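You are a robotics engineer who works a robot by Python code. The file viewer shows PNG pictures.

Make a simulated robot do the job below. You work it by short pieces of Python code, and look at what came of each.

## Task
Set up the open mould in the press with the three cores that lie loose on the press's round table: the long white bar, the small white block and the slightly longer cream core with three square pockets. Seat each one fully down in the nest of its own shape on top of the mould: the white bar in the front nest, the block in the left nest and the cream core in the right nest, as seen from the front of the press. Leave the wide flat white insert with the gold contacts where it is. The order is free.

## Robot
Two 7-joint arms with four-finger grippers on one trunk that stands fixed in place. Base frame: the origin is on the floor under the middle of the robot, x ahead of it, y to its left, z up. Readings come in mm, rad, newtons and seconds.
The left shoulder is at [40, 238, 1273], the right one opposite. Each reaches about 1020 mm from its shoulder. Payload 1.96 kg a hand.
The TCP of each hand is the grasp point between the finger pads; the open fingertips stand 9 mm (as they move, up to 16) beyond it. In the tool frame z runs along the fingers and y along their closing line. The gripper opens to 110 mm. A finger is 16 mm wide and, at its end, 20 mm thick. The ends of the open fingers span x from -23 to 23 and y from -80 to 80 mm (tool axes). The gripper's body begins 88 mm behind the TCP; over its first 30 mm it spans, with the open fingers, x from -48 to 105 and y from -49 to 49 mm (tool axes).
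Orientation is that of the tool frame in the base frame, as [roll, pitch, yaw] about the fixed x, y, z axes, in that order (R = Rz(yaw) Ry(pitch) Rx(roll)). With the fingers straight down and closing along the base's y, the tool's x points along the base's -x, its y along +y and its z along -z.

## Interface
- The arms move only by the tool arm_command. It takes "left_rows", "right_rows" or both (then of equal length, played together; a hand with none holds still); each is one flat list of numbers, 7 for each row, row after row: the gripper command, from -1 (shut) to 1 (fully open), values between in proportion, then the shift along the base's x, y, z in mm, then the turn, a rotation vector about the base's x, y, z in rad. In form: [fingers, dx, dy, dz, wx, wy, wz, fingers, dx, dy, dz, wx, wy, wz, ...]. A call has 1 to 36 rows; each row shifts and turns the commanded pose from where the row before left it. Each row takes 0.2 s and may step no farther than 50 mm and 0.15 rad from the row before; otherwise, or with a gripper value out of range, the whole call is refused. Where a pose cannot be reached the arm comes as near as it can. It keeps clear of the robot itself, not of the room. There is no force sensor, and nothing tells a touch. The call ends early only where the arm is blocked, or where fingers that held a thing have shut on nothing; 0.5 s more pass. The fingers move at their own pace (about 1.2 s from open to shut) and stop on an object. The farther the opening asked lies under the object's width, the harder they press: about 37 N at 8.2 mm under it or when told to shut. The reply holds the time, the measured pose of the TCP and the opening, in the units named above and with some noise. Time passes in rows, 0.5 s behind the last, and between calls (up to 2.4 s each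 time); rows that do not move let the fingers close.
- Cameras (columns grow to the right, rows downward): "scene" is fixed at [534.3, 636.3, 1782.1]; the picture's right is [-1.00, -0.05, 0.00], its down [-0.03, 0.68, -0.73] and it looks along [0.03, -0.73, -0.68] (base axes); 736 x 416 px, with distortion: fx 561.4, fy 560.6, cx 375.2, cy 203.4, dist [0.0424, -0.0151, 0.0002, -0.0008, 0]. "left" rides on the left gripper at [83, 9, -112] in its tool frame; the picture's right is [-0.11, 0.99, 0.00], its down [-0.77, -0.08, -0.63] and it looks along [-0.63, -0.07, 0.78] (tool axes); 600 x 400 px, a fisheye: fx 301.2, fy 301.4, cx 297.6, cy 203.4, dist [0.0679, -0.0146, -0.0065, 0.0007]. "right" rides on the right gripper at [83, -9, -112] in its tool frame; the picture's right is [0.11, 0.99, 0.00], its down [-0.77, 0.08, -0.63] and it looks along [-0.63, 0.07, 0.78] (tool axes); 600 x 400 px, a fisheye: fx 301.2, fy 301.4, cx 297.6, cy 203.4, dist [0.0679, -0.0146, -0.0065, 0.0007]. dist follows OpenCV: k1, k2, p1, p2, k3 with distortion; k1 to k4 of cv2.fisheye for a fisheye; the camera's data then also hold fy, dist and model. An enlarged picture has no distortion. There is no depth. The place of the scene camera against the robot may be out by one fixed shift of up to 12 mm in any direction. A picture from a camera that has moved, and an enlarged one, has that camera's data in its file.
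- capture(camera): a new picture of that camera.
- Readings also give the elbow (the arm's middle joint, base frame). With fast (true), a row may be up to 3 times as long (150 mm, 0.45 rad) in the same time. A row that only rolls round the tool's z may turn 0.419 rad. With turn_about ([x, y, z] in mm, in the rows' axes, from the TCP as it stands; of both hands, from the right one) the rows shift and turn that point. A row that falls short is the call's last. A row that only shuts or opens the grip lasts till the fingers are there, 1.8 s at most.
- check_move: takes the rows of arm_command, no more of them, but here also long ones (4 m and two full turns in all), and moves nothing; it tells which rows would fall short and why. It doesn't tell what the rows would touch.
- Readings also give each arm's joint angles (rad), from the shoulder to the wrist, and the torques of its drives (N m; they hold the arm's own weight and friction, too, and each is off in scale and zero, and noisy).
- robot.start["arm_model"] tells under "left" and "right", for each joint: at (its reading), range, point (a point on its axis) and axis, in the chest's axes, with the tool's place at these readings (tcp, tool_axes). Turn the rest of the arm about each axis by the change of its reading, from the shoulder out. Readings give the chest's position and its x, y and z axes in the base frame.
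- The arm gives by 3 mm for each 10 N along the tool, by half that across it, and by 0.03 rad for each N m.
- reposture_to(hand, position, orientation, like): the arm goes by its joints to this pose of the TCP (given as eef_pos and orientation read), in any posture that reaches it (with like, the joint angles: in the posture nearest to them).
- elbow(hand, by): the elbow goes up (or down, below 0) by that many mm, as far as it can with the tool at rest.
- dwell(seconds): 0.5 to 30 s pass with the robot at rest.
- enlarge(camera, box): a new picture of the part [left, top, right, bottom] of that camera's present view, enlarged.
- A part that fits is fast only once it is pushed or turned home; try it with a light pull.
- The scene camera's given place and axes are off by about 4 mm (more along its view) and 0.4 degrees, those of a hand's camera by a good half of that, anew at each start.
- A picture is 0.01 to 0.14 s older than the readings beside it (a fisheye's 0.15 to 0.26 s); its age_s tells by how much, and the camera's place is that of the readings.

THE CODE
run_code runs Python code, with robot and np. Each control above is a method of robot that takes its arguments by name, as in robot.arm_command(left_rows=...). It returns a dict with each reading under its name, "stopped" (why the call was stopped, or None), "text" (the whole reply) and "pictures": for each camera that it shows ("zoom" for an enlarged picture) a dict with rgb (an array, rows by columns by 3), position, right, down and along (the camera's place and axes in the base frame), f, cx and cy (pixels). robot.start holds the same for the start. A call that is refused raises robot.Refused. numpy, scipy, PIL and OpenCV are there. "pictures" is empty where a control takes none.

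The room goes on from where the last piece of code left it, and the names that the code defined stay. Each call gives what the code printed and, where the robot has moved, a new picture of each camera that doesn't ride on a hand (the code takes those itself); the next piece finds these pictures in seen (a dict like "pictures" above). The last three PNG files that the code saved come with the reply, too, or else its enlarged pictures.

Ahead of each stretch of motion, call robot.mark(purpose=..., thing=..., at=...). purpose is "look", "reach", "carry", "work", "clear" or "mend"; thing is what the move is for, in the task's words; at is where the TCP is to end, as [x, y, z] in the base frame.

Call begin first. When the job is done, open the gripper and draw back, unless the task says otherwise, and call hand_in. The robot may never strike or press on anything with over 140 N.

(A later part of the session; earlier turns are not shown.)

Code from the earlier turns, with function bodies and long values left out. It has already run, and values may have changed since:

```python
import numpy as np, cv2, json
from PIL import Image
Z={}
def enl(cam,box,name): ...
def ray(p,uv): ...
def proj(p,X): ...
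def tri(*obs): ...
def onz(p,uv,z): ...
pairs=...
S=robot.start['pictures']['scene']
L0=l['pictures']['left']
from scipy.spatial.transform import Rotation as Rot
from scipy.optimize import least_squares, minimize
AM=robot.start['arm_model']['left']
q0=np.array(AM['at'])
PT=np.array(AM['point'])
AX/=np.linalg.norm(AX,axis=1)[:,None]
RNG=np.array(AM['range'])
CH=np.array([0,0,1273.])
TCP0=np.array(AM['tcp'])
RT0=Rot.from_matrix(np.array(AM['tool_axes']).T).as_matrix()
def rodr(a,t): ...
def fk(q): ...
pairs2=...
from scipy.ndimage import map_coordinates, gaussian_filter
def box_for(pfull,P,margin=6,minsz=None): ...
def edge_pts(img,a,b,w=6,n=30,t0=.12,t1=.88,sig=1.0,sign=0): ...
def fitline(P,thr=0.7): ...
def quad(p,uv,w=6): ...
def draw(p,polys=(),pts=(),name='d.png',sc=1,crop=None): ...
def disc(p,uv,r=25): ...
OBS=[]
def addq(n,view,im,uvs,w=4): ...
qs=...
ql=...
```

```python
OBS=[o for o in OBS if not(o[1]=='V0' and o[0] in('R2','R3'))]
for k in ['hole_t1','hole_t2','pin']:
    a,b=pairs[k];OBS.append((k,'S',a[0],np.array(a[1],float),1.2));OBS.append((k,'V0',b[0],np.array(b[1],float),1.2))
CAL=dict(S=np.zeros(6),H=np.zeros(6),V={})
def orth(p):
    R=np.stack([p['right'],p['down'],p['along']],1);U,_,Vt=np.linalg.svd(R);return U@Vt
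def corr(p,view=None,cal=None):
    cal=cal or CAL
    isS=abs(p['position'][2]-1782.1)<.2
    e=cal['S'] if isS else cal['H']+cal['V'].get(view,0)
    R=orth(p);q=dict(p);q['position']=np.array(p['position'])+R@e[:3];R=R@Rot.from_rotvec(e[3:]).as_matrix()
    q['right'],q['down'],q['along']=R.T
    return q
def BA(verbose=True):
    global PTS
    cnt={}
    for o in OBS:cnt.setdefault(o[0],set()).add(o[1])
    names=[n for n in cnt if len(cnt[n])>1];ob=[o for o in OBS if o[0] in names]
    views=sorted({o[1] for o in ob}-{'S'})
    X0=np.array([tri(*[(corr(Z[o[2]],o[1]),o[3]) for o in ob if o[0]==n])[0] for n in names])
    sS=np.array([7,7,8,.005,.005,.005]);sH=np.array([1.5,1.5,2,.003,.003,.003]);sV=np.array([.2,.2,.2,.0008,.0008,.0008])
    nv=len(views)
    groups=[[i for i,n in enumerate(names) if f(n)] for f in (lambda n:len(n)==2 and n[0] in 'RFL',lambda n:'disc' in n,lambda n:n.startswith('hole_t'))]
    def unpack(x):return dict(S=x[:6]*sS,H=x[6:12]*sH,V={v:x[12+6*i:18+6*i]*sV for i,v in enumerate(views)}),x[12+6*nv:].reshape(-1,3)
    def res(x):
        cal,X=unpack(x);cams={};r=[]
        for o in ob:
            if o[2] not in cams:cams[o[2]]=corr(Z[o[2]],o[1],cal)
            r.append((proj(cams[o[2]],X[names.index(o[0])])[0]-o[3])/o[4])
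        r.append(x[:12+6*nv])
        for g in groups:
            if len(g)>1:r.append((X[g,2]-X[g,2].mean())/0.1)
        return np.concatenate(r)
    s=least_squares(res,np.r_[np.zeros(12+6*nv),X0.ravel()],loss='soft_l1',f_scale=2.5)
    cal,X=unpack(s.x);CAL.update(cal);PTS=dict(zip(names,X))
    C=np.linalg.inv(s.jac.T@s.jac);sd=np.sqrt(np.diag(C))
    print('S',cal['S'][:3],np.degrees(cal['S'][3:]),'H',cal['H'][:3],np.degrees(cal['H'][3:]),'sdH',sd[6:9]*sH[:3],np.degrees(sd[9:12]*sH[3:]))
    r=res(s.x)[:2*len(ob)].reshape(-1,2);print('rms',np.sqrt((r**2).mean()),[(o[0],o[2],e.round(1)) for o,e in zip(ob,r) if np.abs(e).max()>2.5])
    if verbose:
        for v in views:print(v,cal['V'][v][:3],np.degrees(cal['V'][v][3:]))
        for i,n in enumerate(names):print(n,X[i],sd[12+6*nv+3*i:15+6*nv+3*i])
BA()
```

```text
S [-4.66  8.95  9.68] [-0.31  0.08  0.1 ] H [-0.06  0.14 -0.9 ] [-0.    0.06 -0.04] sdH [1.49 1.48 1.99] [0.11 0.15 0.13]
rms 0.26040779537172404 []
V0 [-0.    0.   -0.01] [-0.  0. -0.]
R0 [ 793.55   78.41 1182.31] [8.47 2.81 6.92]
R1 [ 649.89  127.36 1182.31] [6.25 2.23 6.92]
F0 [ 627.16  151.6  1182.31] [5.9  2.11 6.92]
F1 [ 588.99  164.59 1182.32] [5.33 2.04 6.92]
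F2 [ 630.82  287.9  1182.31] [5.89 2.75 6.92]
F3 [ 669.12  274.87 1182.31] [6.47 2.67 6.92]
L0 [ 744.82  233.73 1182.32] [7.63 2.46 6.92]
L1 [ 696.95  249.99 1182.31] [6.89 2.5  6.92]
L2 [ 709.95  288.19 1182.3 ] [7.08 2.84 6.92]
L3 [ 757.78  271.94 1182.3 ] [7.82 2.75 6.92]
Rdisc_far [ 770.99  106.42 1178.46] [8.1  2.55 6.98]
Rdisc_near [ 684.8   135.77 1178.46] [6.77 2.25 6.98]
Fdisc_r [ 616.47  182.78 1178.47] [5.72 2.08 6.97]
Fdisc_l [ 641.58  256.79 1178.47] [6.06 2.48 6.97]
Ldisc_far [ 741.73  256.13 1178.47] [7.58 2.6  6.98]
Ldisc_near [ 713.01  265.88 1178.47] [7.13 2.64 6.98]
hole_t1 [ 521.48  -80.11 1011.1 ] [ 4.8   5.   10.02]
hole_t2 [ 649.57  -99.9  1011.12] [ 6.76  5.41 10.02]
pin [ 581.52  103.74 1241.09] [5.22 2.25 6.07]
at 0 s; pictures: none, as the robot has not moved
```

```python
def Rtool(head,alpha=0,beta=0):
    # head: heading of tool x (deg); alpha: fingers lean towards tool x (deg)
    h=np.radians(head);x=np.array([np.cos(h),np.sin(h),0]);z=np.array([0,0,-1.]);y=np.cross(z,x)
    return np.stack([x,y,z],1)@Rot.from_euler('y',alpha,degrees=True).as_matrix()@Rot.from_euler('x',beta,degrees=True).as_matrix()
def ik(p,R,qs,w=1.0,elb=None):
    def f(q):
        p_,R_,pts=fk(q);r=[p_-p,Rot.from_matrix(R_@R.T).as_rotvec()*300,(q-qs)*w]
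        if elb is not None:r.append([(pts[3][2]-elb)*.05])
        return np.concatenate(r)
    s=least_squares(f,np.clip(qs,RNG[:,0]+1e-3,RNG[:,1]-1e-3),bounds=(RNG[:,0],RNG[:,1]))
    return s.x,np.linalg.norm(s.fun[:6])
def simpath(wps,q=None,show=True):
    q=q0.copy() if q is None else q;p0,R0_,_=fk(q)
    for n,p,R in wps:
        p=np.array(p,float);rv=Rot.from_matrix(R@R0_.T).as_rotvec();em=0
        for t in np.linspace(0,1,9)[1:]:
            q,e=ik(p0+t*(p-p0),Rot.from_rotvec(rv*t).as_matrix()@R0_,q);em=max(em,e)
        pts=fk(q)[2]
        if show:print(n,q,'err %.1f %.1f'%(e,em),'elbow',pts[3].round(),'wrist',pts[5].round())
        p0,R0_=p,R
    return q
simpath([('a',[560,-150,1300],Rtool(161)),('cream',[618,-226,1035],Rtool(161)),('up',[618,-200,1290],Rtool(161)),('R',[728,121,1290],Rtool(161)),('R',[728,121,1200],Rtool(161)),('R',[728,121,1290],Rtool(161)),
('b',[545,-122,1290],Rtool(152)),('blk',[545,-122,1035],Rtool(152)),('b',[545,-100,1290],Rtool(170)),('L',[727,261,1290],Rtool(251)),('L',[727,261,1200],Rtool(251)),('L',[727,261,1290],Rtool(251)),
('bar0',[720,-100,1280],Rtool(288,30)),('bar',[815,-210,1043],Rtool(288,46)),('bar0',[720,-100,1280],Rtool(288,46)),('F',[640,255,1290],Rtool(251,46)),('F',[640,255,1210],Rtool(251,46))])
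print(robot.check_move(left_rows=[1,220,-284,-196,0,0,np.radians(-19),1,58,-76,-265,0,0,0])['text'])
```

```text
a [ 2.05 -0.09 -1.61  1.15 -1.81  2.08 -2.92] err 0.0 0.0 elbow [ 429.  165. 1473.] wrist [ 560. -150. 1528.]
cream [ 1.63 -0.3  -1.74  0.87 -1.95  1.77 -2.86] err 0.0 0.0 elbow [ 452.   75. 1293.] wrist [ 618. -226. 1263.]
up [ 2.09 -0.25 -1.84  0.87 -1.57  1.92 -3.  ] err 21.2 21.2 elbow [ 409.   97. 1475.] wrist [ 598. -189. 1511.]
R [ 2.16  0.32 -2.04  1.3  -1.57  1.65 -3.  ] err 73.9 73.9 elbow [ 405.  350. 1499.] wrist [ 658.  115. 1494.]
R [ 2.06  0.31 -2.08  1.31 -1.57  1.56 -3.  ] err 50.3 70.7 elbow [ 427.  348. 1460.] wrist [ 678.  115. 1415.]
R [ 2.16  0.32 -2.04  1.3  -1.57  1.65 -3.  ] err 73.9 73.9 elbow [ 405.  350. 1499.] wrist [ 658.  115. 1494.]
b [ 2.15 -0.02 -1.77  1.31 -1.56  1.87 -2.97] err 0.0 62.0 elbow [ 414.  197. 1508.] wrist [ 545. -122. 1518.]
blk [ 1.78 -0.01 -1.89  1.51 -1.77  1.51 -2.62] err 0.0 0.0 elbow [ 474.  203. 1356.] wrist [ 545. -122. 1263.]
b [ 2.14  0.03 -1.76  1.36 -1.57  1.87 -2.65] err 0.0 0.0 elbow [ 416.  220. 1508.] wrist [ 545. -100. 1518.]
L [ 2.11  0.4  -2.07  0.96 -1.7   2.03 -2.13] err 0.0 0.0 elbow [ 408.  384. 1473.] wrist [ 727.  261. 1518.]
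L [ 1.99  0.47 -2.02  1.11 -1.71  1.85 -1.95] err 0.0 0.0 elbow [ 417.  413. 1428.] wrist [ 727.  261. 1428.]
L [ 2.11  0.4  -2.07  0.96 -1.7   2.03 -2.13] err 0.0 0.0 elbow [ 408.  385. 1473.] wrist [ 727.  261. 1518.]
bar0 [ 1.9   0.13 -1.61  1.05 -1.54  1.46 -0.75] err 0.0 0.0 elbow [ 460.  262. 1414.] wrist [ 685.    8. 1477.]
bar [ 1.45 -0.22 -1.44  0.38 -1.46  1.08 -1.17] err 0.0 0.0 elbow [ 462.  111. 1226.] wrist [ 764.  -54. 1201.]
bar0 [ 1.77  0.27 -1.47  1.26 -1.54  1.17 -0.6 ] err 0.0 0.0 elbow [ 466.  324. 1364.] wrist [ 669.   56. 1438.]
F [ 1.82  0.75 -1.55  1.15 -1.38  2.08 -2.04] err 0.0 0.0 elbow [ 376.  514. 1360.] wrist [ 693.  410. 1448.]
F [ 1.7   0.79 -1.54  1.23 -1.36  1.93 -2.01] err 0.0 0.0 elbow [ 373.  528. 1317.] wrist [ 693.  410. 1368.]
every row is in reach
at 0 s; pictures: scene
```

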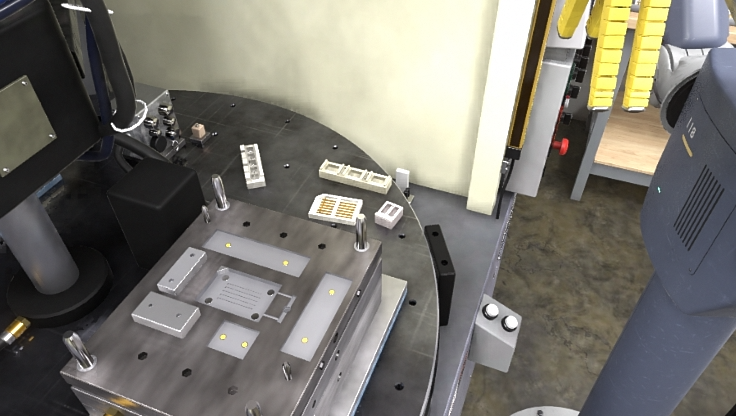

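```python
def C(n,v=None): return corr(Z[n],v)
def plane(p,a,b):
    o,d1=ray(p,a);_,d2=ray(p,b);n=np.cross(d1,d2);return n/np.linalg.norm(n),o
n,o=plane(C('l_b'),(390,518),(585,535))
for uv in [(10,300),(100,232),(205,128)]:
    oo,d=ray(C('s_b'),uv);print('housing low edge',oo+d*((o-oo)@n)/(d@n))
for k,(a,b) in pairs2.items():
    print(k,*tri((C(a[0]),a[1]),(C(b[0]),b[1])))
for a,b in [((155,241),(333,417)),((110,303),(403,428)),((163,258),(334,394)),((118,320),(398,403))]:
    print('raised',*tri((C('z3'),a),(C('l_m'),b)))
zt=PTS['hole_t1'][2]
for n,uv in dict(bar_b1=(323,351),bar_b2=(430,333)).items(): print(n,onz(C('z2'),uv,zt))
for n,uv in dict(c_b1=(198,153),c_b2=(476,226),c_b3=(499,186),blk1=(430,345),blk2=(499,371),blk3=(546,311),ins1=(155,323),ins2=(347,354),ins3=(378,268)).items(): print(n,onz(C('z1'),uv,zt))
Z['S']=S;Z['L0']=L0
q=simpath([('a',[480,-40,1400],Rtool(260)),('a',[600,-200,1300],Rtool(341)),('cream',[618,-226,1035],Rtool(341)),('up',[618,-200,1290],Rtool(341)),('R',[728,121,1290],Rtool(341)),('R',[728,121,1200],Rtool(341))])
enl('left',[400,100,600,400],'l_left');enl('scene',[560,0,736,416],'s_rob')
```

```text
housing low edge [1006.84  169.95 1286.95]
housing low edge [ 977.67  118.71 1293.09]
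housing low edge [ 964.83    6.04 1284.28]
pin_back [ 796.14   30.69 1241.75] [array([-0.2,  0.2, -0.3]), array([ 0.2, -0.2,  0.3])]
pin_back_foot [ 796.37   30.74 1181.46] [array([ 0., -0.,  0.]), array([-0.,  0., -0.])]
smallpin [ 809.47   64.59 1212.54] [array([ 0.1, -0.1,  0.2]), array([-0.1,  0.1, -0.2])]
box_fr [ 857.07  -47.01 1186.23] [array([ 0.4, -0.4,  0.7]), array([-0.4,  0.4, -0.7])]
box_fl [ 886.99   44.13 1184.78] [array([-0.7,  0.7, -1.1]), array([ 0.7, -0.7,  1.1])]
box_bl [ 973.47   17.9  1189.43] [array([-0.1,  0.1, -0.2]), array([ 0.1, -0.1,  0.2])]
box_br [ 944.31  -73.56 1188.67] [array([ 0.2, -0.2,  0.4]), array([-0.2,  0.2, -0.4])]
ring [ 901.27    8.6  1326.8 ] [array([-0.1,  0.1, -0.2]), array([ 0.1, -0.1,  0.2])]
post_in [ 365.11 -329.21  846.58] [array([ 0.2, -0.2,  0.1]), array([-0.2,  0.2, -0.1])]
post_out [ 309.05 -308.13  849.19] [array([-0.1,  0.1, -0. ]), array([ 0.1, -0.1,  0. ])]
sensor_top [ 518.93 -383.92  913.24] [array([-1.2,  1.1, -1.3]), array([ 1.2, -1.1,  1.3])]
estop [ 121.03 -492.72  912.97] [array([-0.7,  0.5, -0.3]), array([ 0.7, -0.5,  0.3])]
cream_c [ 553.6  -189.81 1031.08] [array([-0.3,  0.3, -0.3]), array([ 0.3, -0.3,  0.3])]
cream_b [ 554.29 -192.6  1011.27] [array([ 0.1, -0.1,  0.1]), array([-0.1,  0.1, -0.1])]
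bar_c [ 788.68 -169.27 1050.61] [array([ 2.2, -2.5,  3.5]), array([-2.2,  2.5, -3.5])]
bar_t [ 790.19 -173.04 1063.35] [array([ 3.1, -3.6,  5.2]), array([-3.1,  3.6, -5.2])]
mould_fr [ 553.63   94.6  1182.32] [array([-0.1,  0.1, -0.1]), array([ 0.1, -0.1,  0.1])]
raised [ 777.49  226.65 1196.25] [array([ 0.7, -0.6,  0.8]), array([-0.7,  0.6, -0.8])]
raised [ 787.55  263.62 1198.71] [array([ 0.6, -0.6,  0.7]), array([-0.6,  0.6, -0.7])]
raised [ 775.13  228.63 1183.92] [array([ 0.1, -0.1,  0.1]), array([-0.1,  0.1, -0.1])]
raised [ 786.88  263.6  1183.39] [array([ 0., -0.,  0.]), array([-0.,  0., -0.])]
bar_b1 [ 833.47 -196.12 1011.1 ]
bar_b2 [ 798.86 -206.85 1011.1 ]
c_b1 [ 693.98 -240.27 1011.1 ]
c_b2 [ 554.18 -192.56 1011.1 ]
c_b3 [ 543.8  -222.06 1011.1 ]
blk1 [ 572.7  -111.36 1011.1 ]
blk2 [ 540.91  -96.29 1011.1 ]
blk3 [ 520.07 -135.77 1011.1 ]
ins1 [ 699.77 -120.01 1011.1 ]
ins2 [ 610.09 -103.97 1011.1 ]
ins3 [ 599.47 -161.21 1011.1 ]
a [ 2.17  0.17 -1.44  1.47 -1.83  2.3  -1.17] err 0.0 0.0 elbow [ 403.  280. 1524.] wrist [ 480.  -40. 1628.]
a [ 1.97 -0.29 -1.5   0.76 -2.09  2.28 -0.06] err 0.0 0.0 elbow [ 421.   81. 1437.] wrist [ 600. -200. 1528.]
cream [ 1.54 -0.3  -1.54  0.87 -2.25  1.93  0.21] err 0.0 0.0 elbow [ 453.   77. 1260.] wrist [ 618. -226. 1263.]
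up [ 1.96 -0.32 -1.53  0.66 -2.1   2.27 -0.13] err 0.0 0.0 elbow [ 419.   67. 1428.] wrist [ 618. -200. 1518.]
R [ 1.94  0.23 -1.66  0.89 -2.1   2.26 -0.47] err 0.0 0.0 elbow [ 449.  305. 1431.] wrist [ 728.  121. 1518.]
R [ 1.8   0.29 -1.59  1.05 -2.14  2.13 -0.3 ] err 0.0 0.0 elbow [ 462.  333. 1371.] wrist [ 728.  121. 1428.]
at 0 s; pictures: l_left.png, s_rob.png
```

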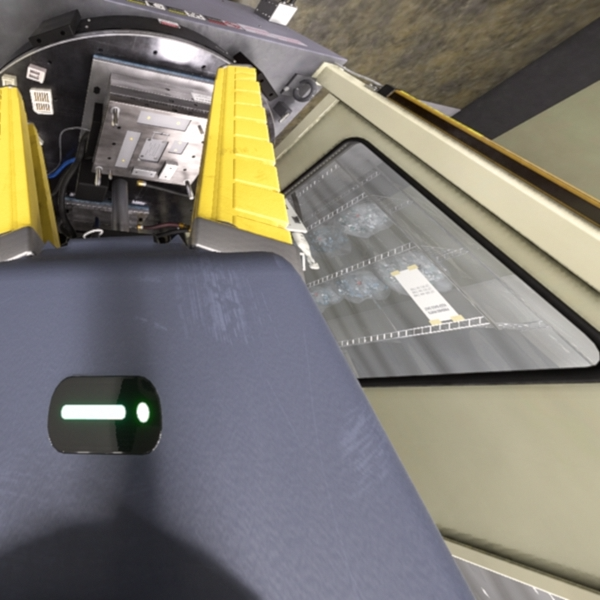

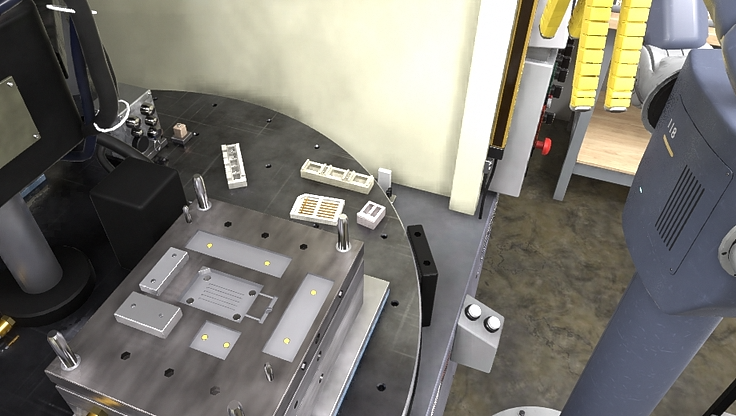

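```python
enl('left',[110,150,230,380],'f_l');enl('left',[380,130,500,370],'f_r');enl('scene',[540,0,680,125],'f_s')
def Rof(st): return Rot.from_euler('xyz',st['left_orientation']).as_matrix()
def totool(p,st):
    R=Rof(st);q=dict(p);q['position']=R.T@(np.array(p['position'])-st['left_eef_pos'])
    for k in('right','down','along'):q[k]=R.T@p[k]
    return q
T=totool(L0,robot.start);print(T['position'],T['right'],T['down'],T['along'])
def onx(p,uv,x):
    o,d=ray(p,uv);return o+d*(x-o[0])/d[0]
```

```text
[  83.29    7.85 -112.31] [-0.11  0.99  0.  ] [-0.77 -0.08 -0.63] [-0.63 -0.07  0.78]
at 0 s; pictures: f_l.png, f_r.png, f_s.png
```

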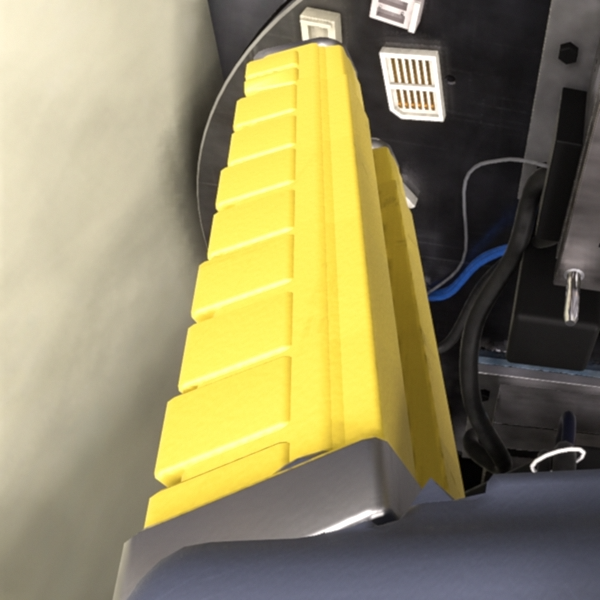

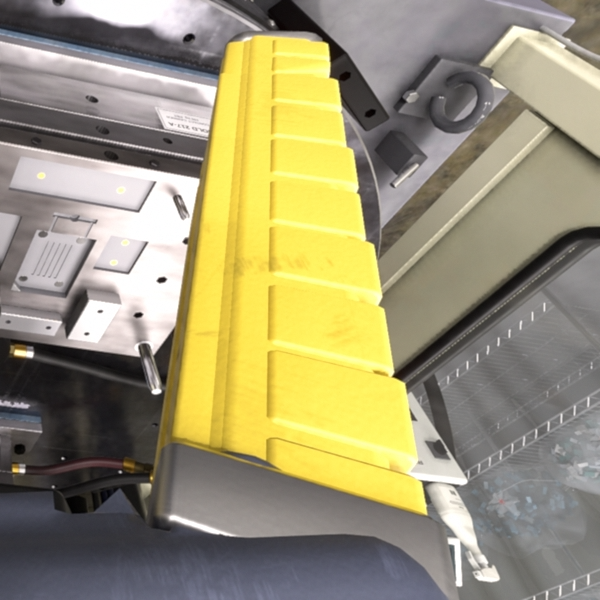

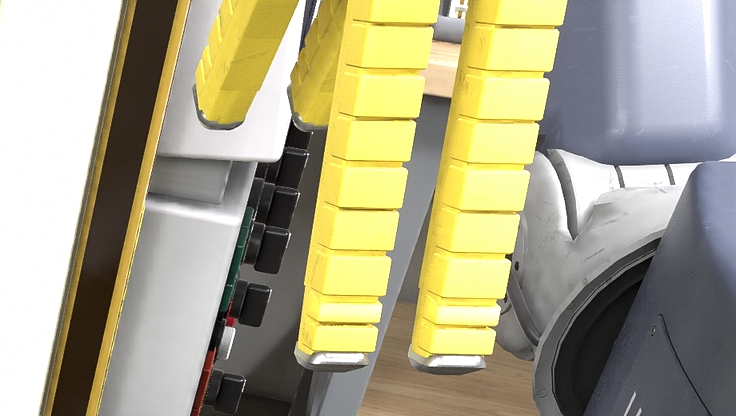

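```python
Tl=totool(Z['f_l'],robot.start);Tr=totool(Z['f_r'],robot.start)
for uv in [(343,50),(362,240),(380,437),(246,62),(195,290),(147,520),(320,40)]: print('l23',onx(Tl,uv,23))
for uv in [(362,85),(390,270),(416,480)]: print('l7',onx(Tl,uv,8))
for uv in [(400,175),(432,330),(463,497)]: print('l-23',onx(Tl,uv,-22))
for uv in [(228,45),(200,240),(172,442),(328,45),(378,270),(425,500)]: print('r23',onx(Tr,uv,23))
for uv in [(220,75),(187,270),(152,480)]: print('r7',onx(Tr,uv,8))
```

```text
l23 [ 23.   -53.79  -6.61]
l23 [ 23.   -33.36 -56.61]
l23 [ 23.   -22.82 -82.83]
l23 [ 23.   -73.01  -7.76]
l23 [ 23.   -52.96 -63.03]
l23 [ 23.   -43.02 -89.48]
l23 [ 23.   -60.32  -1.77]
l7 [  8.   -58.97   3.49]
l7 [  8.   -36.9  -49.43]
l7 [  8.   -24.53 -80.72]
l-23 [-22.   -61.18   6.32]
l-23 [-22.   -41.55 -40.13]
l-23 [-22.   -29.05 -71.01]
r23 [23.   54.48 -5.44]
r23 [ 23.    33.72 -56.01]
r23 [ 23.    22.88 -82.66]
r23 [23.   71.58 -8.94]
r23 [ 23.    52.57 -62.99]
r23 [ 23.    43.09 -88.96]
r7 [ 8.   59.83  7.94]
r7 [  8.    36.28 -48.16]
r7 [  8.    23.11 -79.69]
at 0 s; pictures: none, as the robot has not moved
```

```python
from scipy.interpolate import PchipInterpolator
CMD=dict(p=np.array(robot.start['left_eef_pos'],float),R=Rtool(180),g=110.)
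ST=robot.start
def gcmd(mm): return float(np.clip(mm/55-1,-1,1))
def plan(wps,vmax=42,wmax=0.13,ease=True,nmin=1):
    P=[CMD['p']]+[np.array(w[0],float) for w in wps];Rs=[CMD['R']]+[w[1] for w in wps];G=[CMD['g']]+[w[2] for w in wps]
    rv=[Rot.from_matrix(Rs[i+1]@Rs[i].T).as_rotvec() for i in range(len(wps))]
    seg=[max(np.linalg.norm(P[i+1]-P[i])/(wps[i][3] if len(wps[i])>3 else vmax),np.linalg.norm(rv[i])/wmax,1e-3) for i in range(len(wps))]
    T=np.r_[0,np.cumsum(seg)];sp=PchipInterpolator(T,np.array(P))
    def at(t):
        i=min(np.searchsorted(T,t,side='right')-1,len(wps)-1);f=(t-T[i])/seg[i]
        return sp(t),Rot.from_rotvec(rv[i]*f).as_matrix()@Rs[i],G[i]+f*(G[i+1]-G[i])
    n=max(nmin,int(np.ceil(T[-1]+(1 if ease and T[-1]>1.5 else 0))))
    while True:
        w=np.ones(n)
        if ease and n>=3:w[0]=w[-1]=.5
        ts=np.cumsum(w)/w.sum()*T[-1];rows=[];pp,RR=P[0],Rs[0];tr=[]
        for t in ts:
            p,R,g=at(t);rows.append([gcmd(g),*(p-pp),*Rot.from_matrix(R@RR.T).as_rotvec()]);pp,RR=p,R;tr.append((p,R,g))
        rows=np.array(rows)
        if np.linalg.norm(rows[:,1:4],axis=1).max()<49.5 and np.linalg.norm(rows[:,4:],axis=1).max()<.148:return rows,tr
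        n+=1
def report(st):
    e=Rot.from_matrix(Rof(st)@CMD['R'].T).as_rotvec()
    print('t',st['time_s'],'stopped',st['stopped'],'pos',st['left_eef_pos'],'off',np.array(st['left_eef_pos'])-CMD['p'],'rot off deg',np.degrees(e),'gap',st['left_finger_gap'])
    print('  q',st['left_joint angles'],'elbow',st['left_elbow'],'tau',st['left_joint torques'])
def go(wps,**k):
    global ST
    rows,tr=plan(wps,**k);assert len(rows)<=36,len(rows)
    fl=[float(v) for v in rows.ravel()]
    c=robot.check_move(left_rows=fl)['text']
    if 'every row is in reach' not in c: print('NOT MOVED:',c);return None
    ST=robot.arm_command(left_rows=fl)
    CMD.update(p=tr[-1][0],R=tr[-1][1],g=tr[-1][2]);print(len(rows),'rows');report(ST)
    if ST['stopped']:print(ST['text'])
    return ST
VS={}
def snap(v):
    r=robot.capture(camera='left');Z[v]=r['pictures']['left'];VS[v]=ST
    Image.fromarray(Z[v]['rgb']).resize((1200,800),Image.LANCZOS).save(v+'.png');return Z[v]
robot.mark(purpose='reach',thing='small white block',at=[546,-123,1035])
go([([500,-70,1290],Rtool(230),75),([546,-123,1130],Rtool(242),62)])
snap('V1')
```

```text
14 rows
t 3.5 stopped None pos [545.3, -124.8, 1130.0] off [-0.7 -1.8  0. ] rot off deg [-0.02 -0.29  0.09] gap 62.3
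  q [1.744, 0.017, -1.578, 1.484, -2.025, 1.927, -1.216] elbow [476.5, 212.9, 1350.0] tau [23.67, 3.24, 11.98, -1.51, 0.0, -0.29, -0.24]
at 4 s; pictures: scene, V1.png
```

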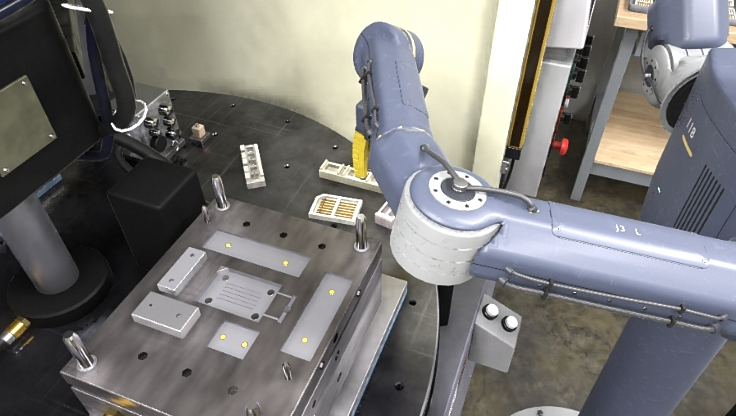

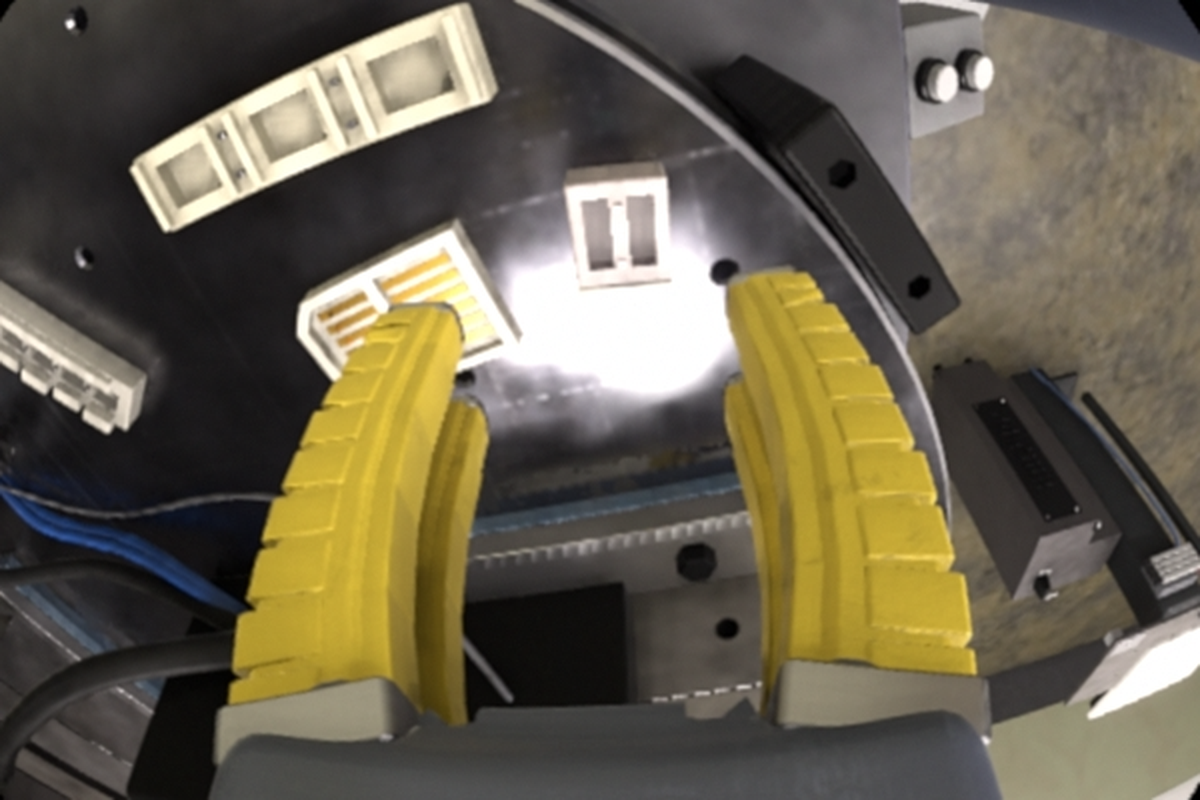

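```python
enl('left',[270,65,380,165],'v1_blk');enl('left',[55,0,265,140],'v1_cream');enl('left',[0,120,90,230],'v1_bar')
```

```text
at 4 s; pictures: v1_blk.png, v1_cream.png, v1_bar.png
```

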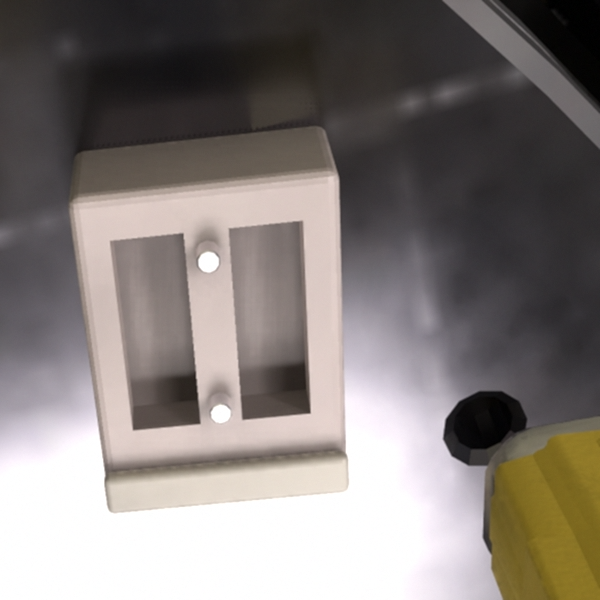

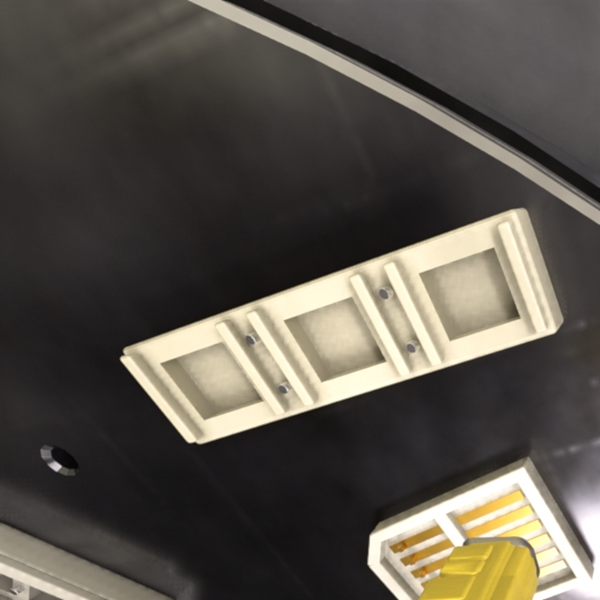

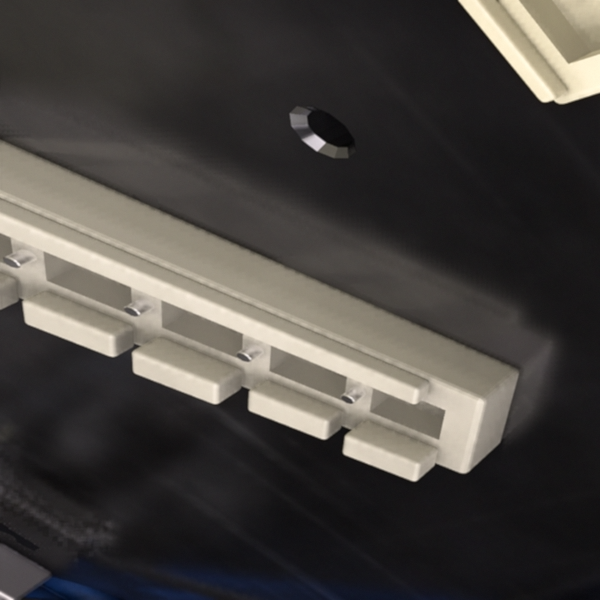

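```python
enl('left',[140,95,270,210],'v1_ins');enl('scene',[275,135,375,232],'s_ins');enl('scene',[330,10,520,300],'s_arm')
```

```text
at 4 s; pictures: v1_ins.png, s_ins.png, s_arm.png
```

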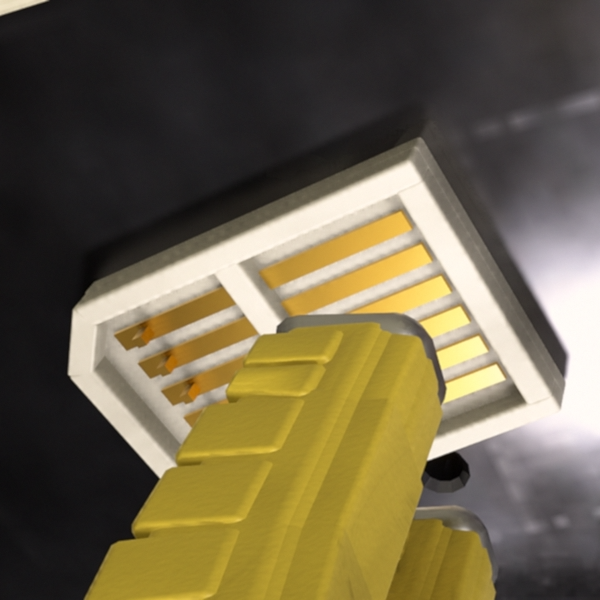

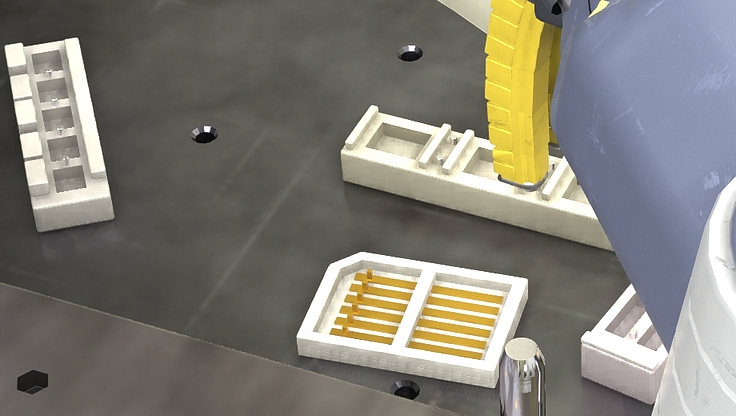

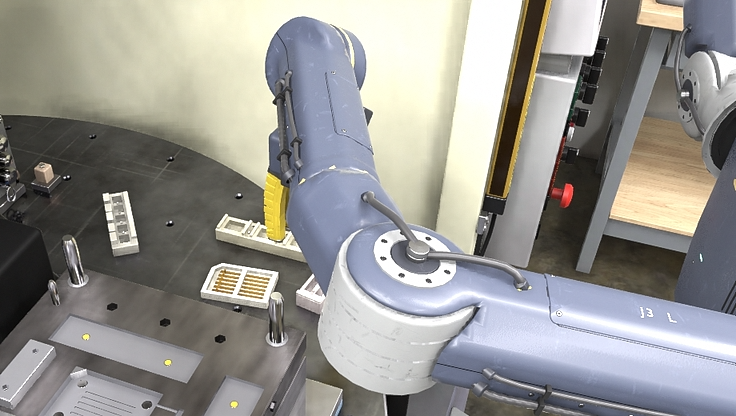

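```python
def add(n,*obs,s=1.0):
    for v,im,uv in obs:OBS.append((n,v,im,np.array(uv,float),s))
add('bpin_far',('V1','v1_blk',(208.5,261.5)),('S','s_blk',(395,130)))
add('bpin_near',('V1','v1_blk',(220.5,413)),('S','s_blk',(339,200)))
qa,_=quad(Z['v1_blk'],[(110,240),(183,233),(200,424),(133,430)],3);qb,_=quad(Z['v1_blk'],[(229,228),(303,221),(311,413),(243,419)],3)
sa,_=quad(Z['s_blk'],[(344,110),(388,127),(318,215),(272,197)],3);sb,_=quad(Z['s_blk'],[(417,139),(463,157),(393,246),(346,227)],3)
print(qa,qb,sa,sb)
for i in range(4):
    add(f'bpa{i}',('V1','v1_blk',qa[i]),('S','s_blk',sa[i]));add(f'bpb{i}',('V1','v1_blk',qb[i]),('S','s_blk',sb[i]))
add('bpb1',('V0','l_c',(279.5,175.5)));add('bpb2',('V0','l_c',(343,196)));add('bpa0',('V0','l_c',(270.5,223.5)));add('bpa3',('V0','l_c',(332,244)))
for i,(a,b) in enumerate(zip([(250,340),(283,389),(384,294),(411,348)],[(281,148),(254,190),(480,200),(454,242)])):add(f'cpin{i}',('V1','v1_cream',a),('S','s_cream',b))
for i,(a,b) in enumerate(zip([(160,363),(204,419),(284,320),(322,381),(419,273),(450,340)],[(139,117),(106,167),(333,166),(302,216),(532,216),(503,267)])):add(f'cpk{i}',('V1','v1_cream',a),('S','s_cream',b))
for i,(a,b) in enumerate(zip([(347,398),(243,356),(131,310),(11,262)],[(362,247),(354,206),(347,166),(339,128)])):add(f'wpin{i}',('V1','v1_bar',a),('S','z2',b),s=1.5)
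add('hole_t3',('V1','v1_bar',(322,132)),('S','z2',(555,215)));add('hole_t1',('V1','v1_blk',(485,428)));add('hole_t2',('V1','v1_ins',(446,472)),s=1.5)
BA()
```

```text
[[109.19 240.43]
 [183.12 232.64]
 [199.92 423.49]
 [132.56 429.89]] [[228.02 228.01]
 [302.5  220.19]
 [310.13 412.89]
 [241.91 419.42]] [[343.29 110.03]
 [388.48 128.08]
 [315.82 215.95]
 [270.8  197.45]] [[416.32 139.26]
 [461.82 157.45]
 [390.62 246.41]
 [344.67 227.58]]
S [ 0.17  6.88 15.16] [-0.26  0.31  0.02] H [-0.27 -1.18 -3.36] [ 0.1   0.12 -0.01] sdH [1.03 1.41 1.98] [0.09 0.1  0.12]
rms 0.2908481769134034 []
V0 [ 0.03 -0.03  0.  ] [ 0.02  0.03 -0.01]
V1 [-0.03  0.01 -0.03] [-0.01 -0.02  0.  ]
R0 [ 781.71   80.63 1189.04] [1.67 0.82 2.41]
R1 [ 640.52  128.66 1189.04] [1.37 0.64 2.41]
F0 [ 618.2   152.52 1189.04] [1.34 0.63 2.41]
F1 [ 580.64  165.3  1189.05] [1.26 0.63 2.41]
F2 [ 622.01  286.86 1189.03] [1.52 0.8  2.41]
F3 [ 659.68  274.03 1189.03] [1.6  0.78 2.41]
L0 [ 734.05  233.55 1189.04] [1.72 0.74 2.41]
L1 [ 687.02  249.53 1189.03] [1.63 0.73 2.41]
L2 [ 699.85  287.16 1189.03] [1.71 0.81 2.41]
L3 [ 746.85  271.18 1189.03] [1.8  0.81 2.41]
Rdisc_far [ 759.58  108.17 1185.23] [1.63 0.74 2.41]
Rdisc_near [ 674.88  136.99 1185.24] [1.45 0.63 2.41]
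Fdisc_r [ 607.71  183.25 1185.26] [1.34 0.62 2.41]
Fdisc_l [ 632.54  256.21 1185.25] [1.49 0.72 2.41]
Ldisc_far [ 731.04  255.59 1185.24] [1.73 0.76 2.41]
Ldisc_near [ 702.81  265.19 1185.24] [1.68 0.76 2.41]
hole_t1 [ 513.36  -75.66 1020.89] [0.86 0.95 2.14]
hole_t2 [ 638.85  -94.42 1020.92] [0.97 0.96 2.14]
pin [ 573.4   105.27 1246.93] [1.32 0.78 2.42]
bpin_far [ 531.3  -130.83 1045.11] [0.92 0.97 2.11]
bpin_near [ 541.47 -111.59 1044.95] [0.9  0.94 2.11]
bpa0 [ 541.31 -139.49 1041.73] [0.93 0.97 2.12]
bpb0 [ 527.3  -132.05 1041.73] [0.92 0.97 2.11]
bpa1 [ 532.59 -134.86 1041.74] [0.92 0.97 2.11]
bpb1 [ 518.6  -127.45 1041.74] [0.91 0.97 2.11]
bpa2 [ 545.61 -110.47 1041.66] [0.9  0.94 2.11]
bpb2 [ 531.54 -103.04 1041.64] [0.89 0.93 2.11]
bpa3 [ 554.21 -115.08 1041.68] [0.9  0.94 2.12]
bpb3 [ 540.21 -107.64 1041.67] [0.89 0.94 2.11]
cpin0 [ 629.72 -239.8  1043.27] [1.11 1.21 2.16]
cpin1 [ 634.78 -224.84 1042.93] [1.1  1.17 2.16]
cpin2 [ 582.58 -223.71 1042.94] [1.06 1.16 2.15]
cpin3 [ 587.74 -208.71 1042.89] [1.05 1.13 2.15]
cpk0 [ 664.47 -253.77 1039.76] [1.16 1.25 2.17]
cpk1 [ 670.33 -235.27 1039.74] [1.14 1.21 2.17]
cpk2 [ 617.43 -237.71 1039.92] [1.1  1.2  2.16]
cpk3 [ 623.26 -219.26 1040.17] [1.08 1.16 2.16]
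cpk4 [ 570.39 -221.72 1040.18] [1.05 1.16 2.15]
cpk5 [ 576.25 -203.26 1040.5 ] [1.03 1.12 2.15]
wpin0 [ 809.99 -220.77 1039.94] [1.38 1.28 2.25]
wpin1 [ 817.16 -242.42 1039.97] [1.41 1.33 2.25]
wpin2 [ 824.09 -264.23 1039.98] [1.45 1.39 2.25]
wpin3 [ 831.42 -285.79 1039.99] [1.49 1.45 2.25]
hole_t3 [ 753.3 -263.5 1020.9] [1.23 1.28 2.14]
at 4 s; pictures: none, as the robot has not moved
```

```python
def boxpts(c,head,L,W,H):
    h=np.radians(head);u=np.array([np.cos(h),np.sin(h),0]);v=np.array([-np.sin(h),np.cos(h),0])
    B=np.array([np.array(c)+a*L/2*u+b*W/2*v for a,b in[(1,1),(-1,1),(-1,-1),(1,-1)]]);return B,B+[0,0,H]
zt=PTS['hole_t1'][2]
bc=np.mean([PTS[f'bp{a}{i}'] for a in 'ab' for i in range(4)],0)
d=sum(PTS[f'bp{a}3']+PTS[f'bp{a}2']-PTS[f'bp{a}0']-PTS[f'bp{a}1'] for a in 'ab');bh=np.degrees(np.arctan2(d[1],d[0]));print('block',bc,bh)
cc=np.mean([PTS[f'cpin{i}'] for i in range(4)],0);d=PTS['cpk0']+PTS['cpk1']-PTS['cpk4']-PTS['cpk5'];ch=np.degrees(np.arctan2(d[1],d[0]));print('cream',cc,ch)
wc=np.mean([PTS[f'wpin{i}'] for i in range(4)],0);d=PTS['wpin3']-PTS['wpin0'];wh=np.degrees(np.arctan2(d[1],d[0]));print('bar',wc,wh)
for n in 'RFL':
    im={'R':'nR','F':'nF','L':'nL'}[n];P=np.array([onz(C(im),uv,PTS['L0'][2]) for uv in qs['RFL'.index(n)]]);print(n,P.mean(0),np.linalg.norm(P-np.roll(P,1,0),axis=1),np.degrees(np.arctan2(*(P[0]+P[3]-P[1]-P[2])[1::-1])))
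def ov(im,v,boxes,sc=1):
    p=C(im,v);return draw(p,[proj(p,P) for b in boxes for P in b],name=None,sc=sc)
Bb=boxpts([*bc[:2],zt],bh,44.5,34.5,20.7);Bc=boxpts([*cc[:2],zt],ch,144,32,19);Bw=boxpts([*wc[:2],zt],wh,122,34,16)
def mosaic(ims,name,cols=2):
    h=max(i.shape[0] for i in ims);w=max(i.shape[1] for i in ims);rows=(len(ims)+cols-1)//cols
    M=np.zeros((h*rows,w*cols,3),np.uint8)
    for k,i in enumerate(ims):M[(k//cols)*h:(k//cols)*h+i.shape[0],(k%cols)*w:(k%cols)*w+i.shape[1]]=i
    Image.fromarray(M).save(name)
mosaic([ov('v1_blk','V1',[Bb]),ov('s_blk','S',[Bb]),ov('v1_cream','V1',[Bc]),ov('s_cream','S',[Bc])],'m1.png')
mosaic([ov('v1_bar','V1',[Bw]),ov('z2','S',[Bw])],'m2.png')
Ts=totool(C('s_ins'),ST);Th=totool(C('v1_ins','V1'),ST);Tb=totool(C('v1_blk','V1'),ST)
for uv in [(533,191),(500,181),(520,189)]:print('scene cap',onx(Ts,uv,-22.5))
for uv in [(300,316),(400,314)]:print('hand cap',onx(Th,uv,22.5))
for uv in [(450,506)]:print('hand cap far',onx(Th,uv,-7.5))
for uv in [(445,390)]:print('hand cap inner',onx(Th,uv,9))
for uv in [(487,540)]:print('hand cap inner R',onx(Tb,uv,9))
for uv in [(540,427)]:print('hand cap R',onx(Tb,uv,22.5))
for uv,z in [((421,138),zt),((565,385),zt)]:
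    X=onz(C('v1_ins','V1'),uv,z);print('insert',X,Rtool(242).T@(X-bc))
```

```text
block [ 536.42 -121.26 1041.7 ] 62.050255567655945
cream [ 608.71 -224.26 1043.01] -18.799258986846148
bar [ 820.66 -253.3  1039.97] -71.75645259101906
R [ 717.21  122.58 1189.04] [ 37.85 149.13  37.86 149.15] -18.78697660403308
F [ 620.13  219.66 1189.04] [128.48  39.78 128.48  39.8 ] -18.806924239829275
L [ 716.94  260.36 1189.04] [39.77 49.69 39.77 49.65] -18.792216966305567
scene cap [-22.5  -32.23  14.66]
scene cap [-22.5  -48.28  16.31]
scene cap [-22.5  -38.54  16.37]
hand cap [ 22.5  -45.14  10.51]
hand cap [ 22.5  -32.9    8.62]
hand cap far [ -7.5  -34.91  11.61]
hand cap inner [  9.   -31.84  13.55]
hand cap inner R [ 9.   34.03 13.11]
hand cap R [22.5  37.44  8.88]
insert [ 590.07 -155.68 1020.89] [  5.2  -63.53  20.81]
insert [ 601.44  -97.58 1020.89] [-51.44 -46.3   20.81]
at 4 s; pictures: m1.png, m2.png
```

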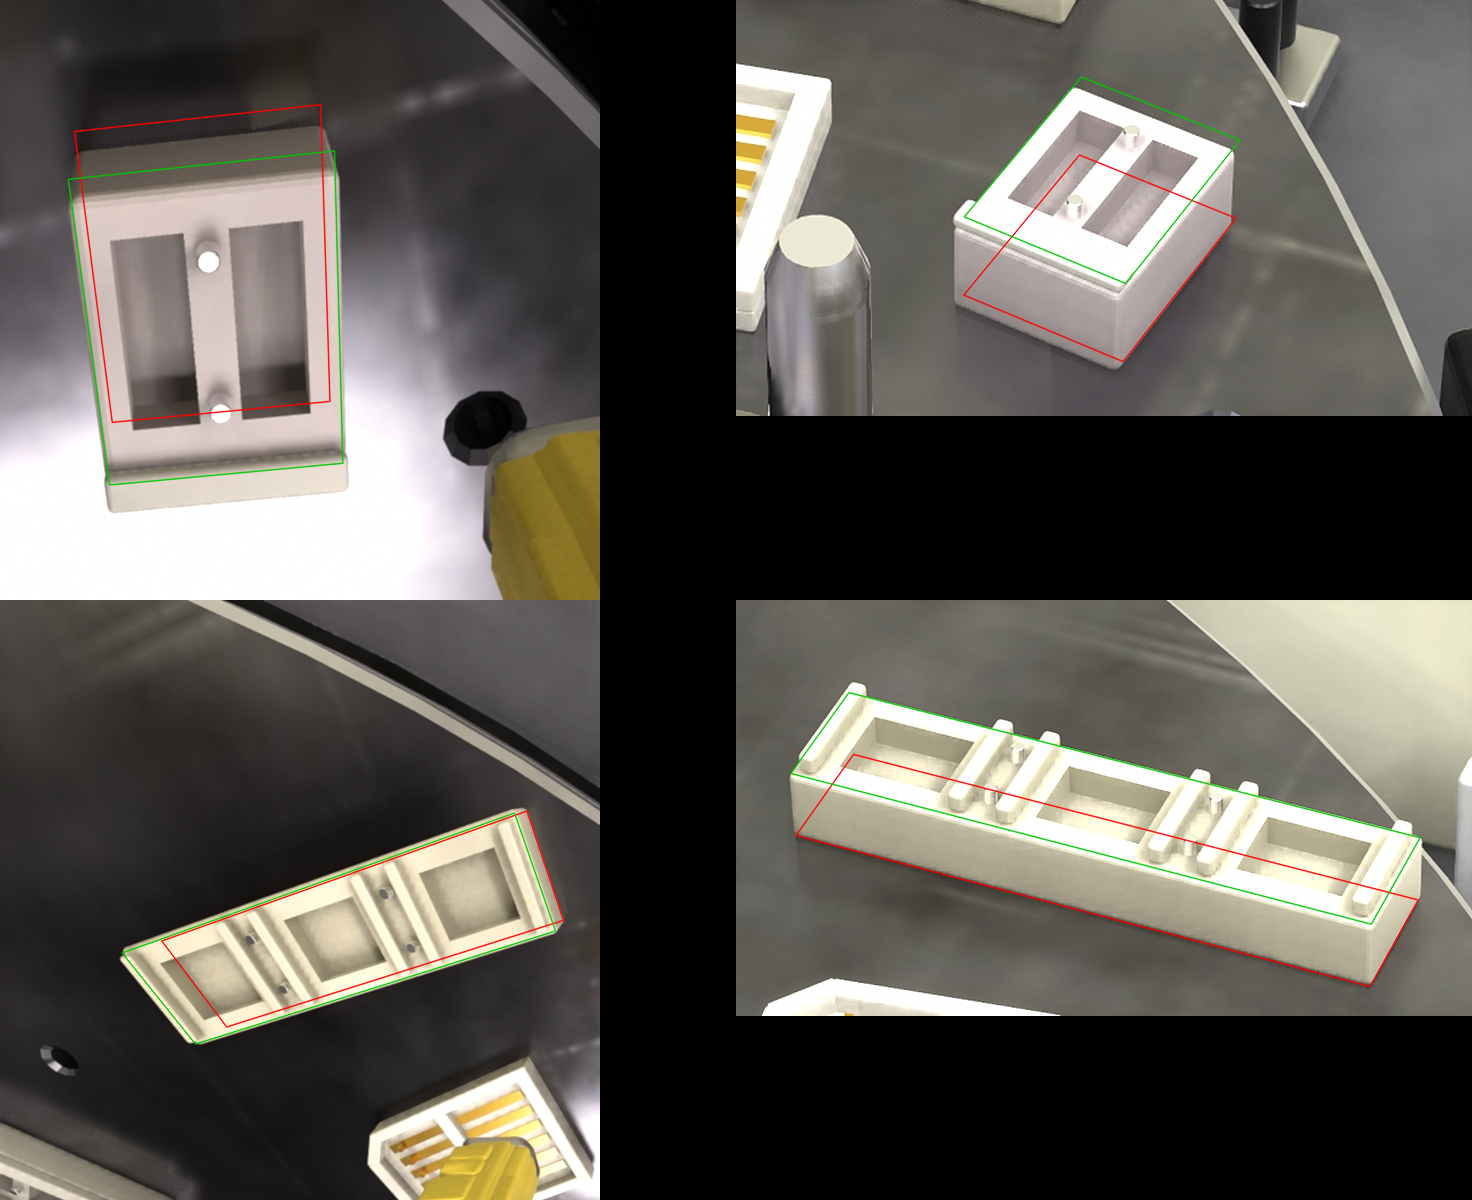

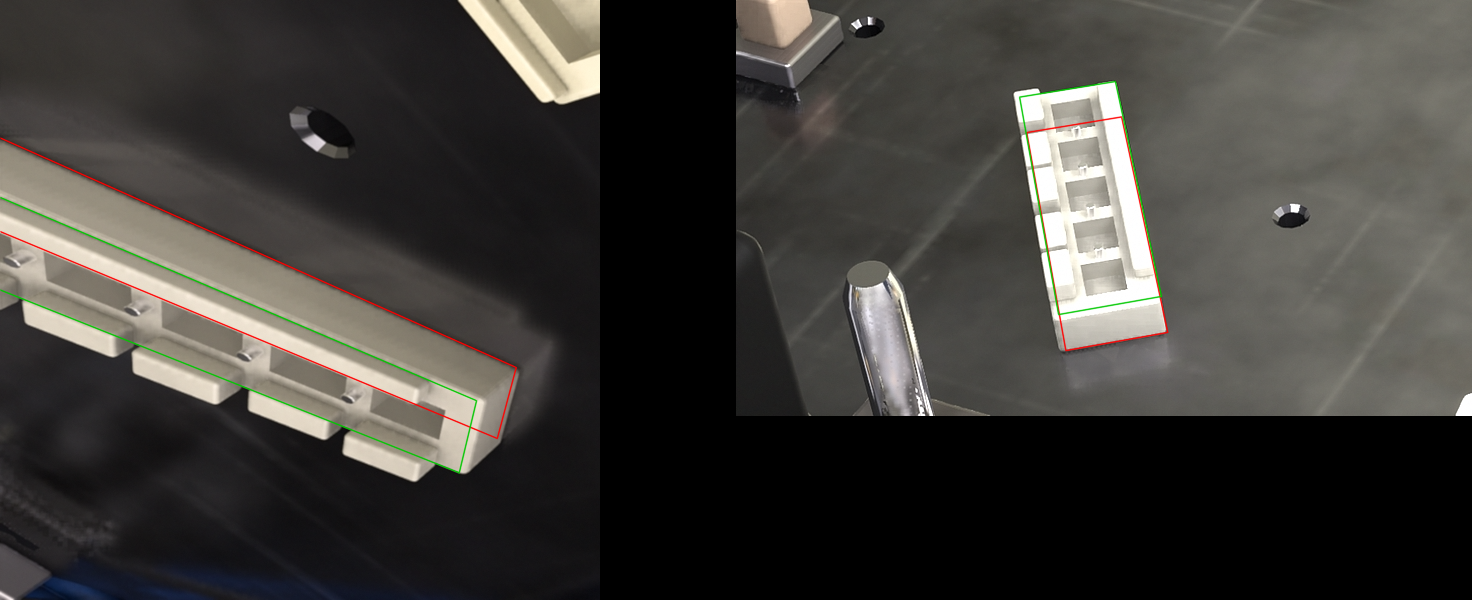

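```python
SG=np.array([(1,1),(-1,1),(-1,-1),(1,-1)])
def corners(dim,r=0):
    L,W,H=dim;return np.array([[a*(L/2-r),b*(W/2-r),z] for z in (r,H-r) for a,b in SG])
def rays(p,UV):
    UV=np.asarray(UV);d=np.outer((UV[:,0]-p['cx'])/p['f'],p['right'])+np.outer((UV[:,1]-p['cy'])/p['f'],p['down'])+p['along']
    return d/np.linalg.norm(d,axis=1)[:,None]
def seg(im,a,b,w=4,n=16):
    P,_=edge_pts(Z[im]['rgb'],a,b,w=w,n=n,t0=0,t1=1);return fitline(P,0.8)[1]
def edge_res(p,Q,A,B,cen,r):
    d=rays(p,Q);e=(B-A)/np.linalg.norm(B-A);n=np.cross(d,e);n/=np.linalg.norm(n,axis=1)[:,None]
    n*=np.sign(n@(A-cen))[:,None]
    return n@(p['position']-A)-r
def fitbox(x0,segs,r=1.2,z=None):
    z=zt if z is None else z
    data=[(C(im,v),seg(im,a,b)) for im,v,a,b in segs]
    E=[(i,(i+1)%4) for i in range(4)]+[(4+i,4+(i+1)%4) for i in range(4)]+[(i,i+4) for i in range(4)]
    def K(x):return corners(x[3:6],r)@Rot.from_euler('z',x[2],degrees=True).as_matrix().T+[x[0],x[1],z]
    k=K(x0);asg=[min(E,key=lambda e:np.abs(edge_res(p,Q,k[e[0]],k[e[1]],k.mean(0),r)).mean()) for p,Q in data]
    def f(x):
        k=K(x);return np.concatenate([edge_res(p,Q,k[e[0]],k[e[1]],k.mean(0),r) for (p,Q),e in zip(data,asg)]+[(x-x0)*.02])
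    s=least_squares(f,x0);print(s.x,'rms',np.sqrt((s.fun**2).mean()).round(2),asg);return s.x
segB=[('v1_blk','V1',(90,151),(310,127)),('v1_blk','V1',(72,220),(103,460)),('v1_blk','V1',(340,190),(346,440)),
('s_blk','S',(228,311),(372,367)),('s_blk','S',(390,360),(490,234)),('s_blk','S',(350,90),(488,146)),('s_blk','S',(328,94),(250,192)),('s_blk','S',(219,240),(219,298)),('s_blk','S',(497,160),(495,220))]
xB=fitbox(np.array([538,-118.2,62,45,35,21.]),segB)
segC=[('s_cream','S',(70,238),(620,381)),('s_cream','S',(640,376),(680,305)),('s_cream','S',(140,100),(250,127)),('s_cream','S',(530,195),(640,221)),('s_cream','S',(55,182),(58,228)),('s_cream','S',(685,248),(683,295)),
('v1_cream','V1',(140,342),(505,211)),('v1_cream','V1',(215,439),(545,336)),('v1_cream','V1',(529,218),(560,312))]
xC=fitbox(np.array([608.7,-224.3,-18.8,144.5,33,19.]),segC)
segW=[('z2','S',(333,349),(422,335)),('z2','S',(429,322),(392,135)),('z2','S',(308,94),(358,86)),('z2','S',(316,322),(321,345)),('v1_bar','V1',(20,147),(500,361)),('v1_bar','V1',(517,378),(503,433)),('v1_bar','V1',(497,446),(473,469)),('v1_bar','V1',(440,464),(460,472))]
xW=fitbox(np.array([821.3,-253,-71.8,123,35,15.5]),segW)
```

```text
[ 537.79 -118.67   62.01   45.46   35.68   20.72] rms 0.03 [(1, 2), (6, 7), (4, 5), (3, 0), (0, 1), (5, 6), (6, 7), (3, 7), (1, 5)]
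[ 608.68 -224.54  -18.78  144.93   33.64   18.92] rms 0.11 [(0, 1), (1, 2), (6, 7), (6, 7), (0, 4), (2, 6), (6, 7), (4, 5), (1, 2)]
[ 821.61 -253.26  -71.94  124.9    35.79   15.21] rms 0.15 [(1, 2), (6, 7), (7, 4), (4, 5), (2, 3), (1, 2), (1, 5), (4, 5)]
at 4 s; pictures: none, as the robot has not moved
```

```python
print([k for k in robot.capture(camera='left').keys()])
Rg=Rtool(242.0)
pg=np.array([xB[0],xB[1],1043.6])-Rg[:,1]*1.0+np.array([0.3,0.9,0])
robot.mark(purpose='reach',thing='small white block',at=[float(v) for v in pg])
go([(pg+[0,0,45],Rg,52,30),(pg,Rg,52,20)])
snap('V2');enl('left',[190,90,400,290],'v2_blk')
```

```text
['stopped', 'text', 'taken', 'pictures']
5 rows
t 4.9 stopped None pos [539.3, -120.1, 1043.4] off [ 0.33 -1.86 -0.2 ] rot off deg [-0.02 -0.29  0.09] gap 53.3
  q [1.609, 0.033, -1.627, 1.541, -2.114, 1.838, -1.134] elbow [480.3, 218.9, 1285.4] tau [23.17, 2.01, 11.63, 0.11, -0.02, -0.23, -0.16]
at 5 s; pictures: scene, V2.png, v2_blk.png
```

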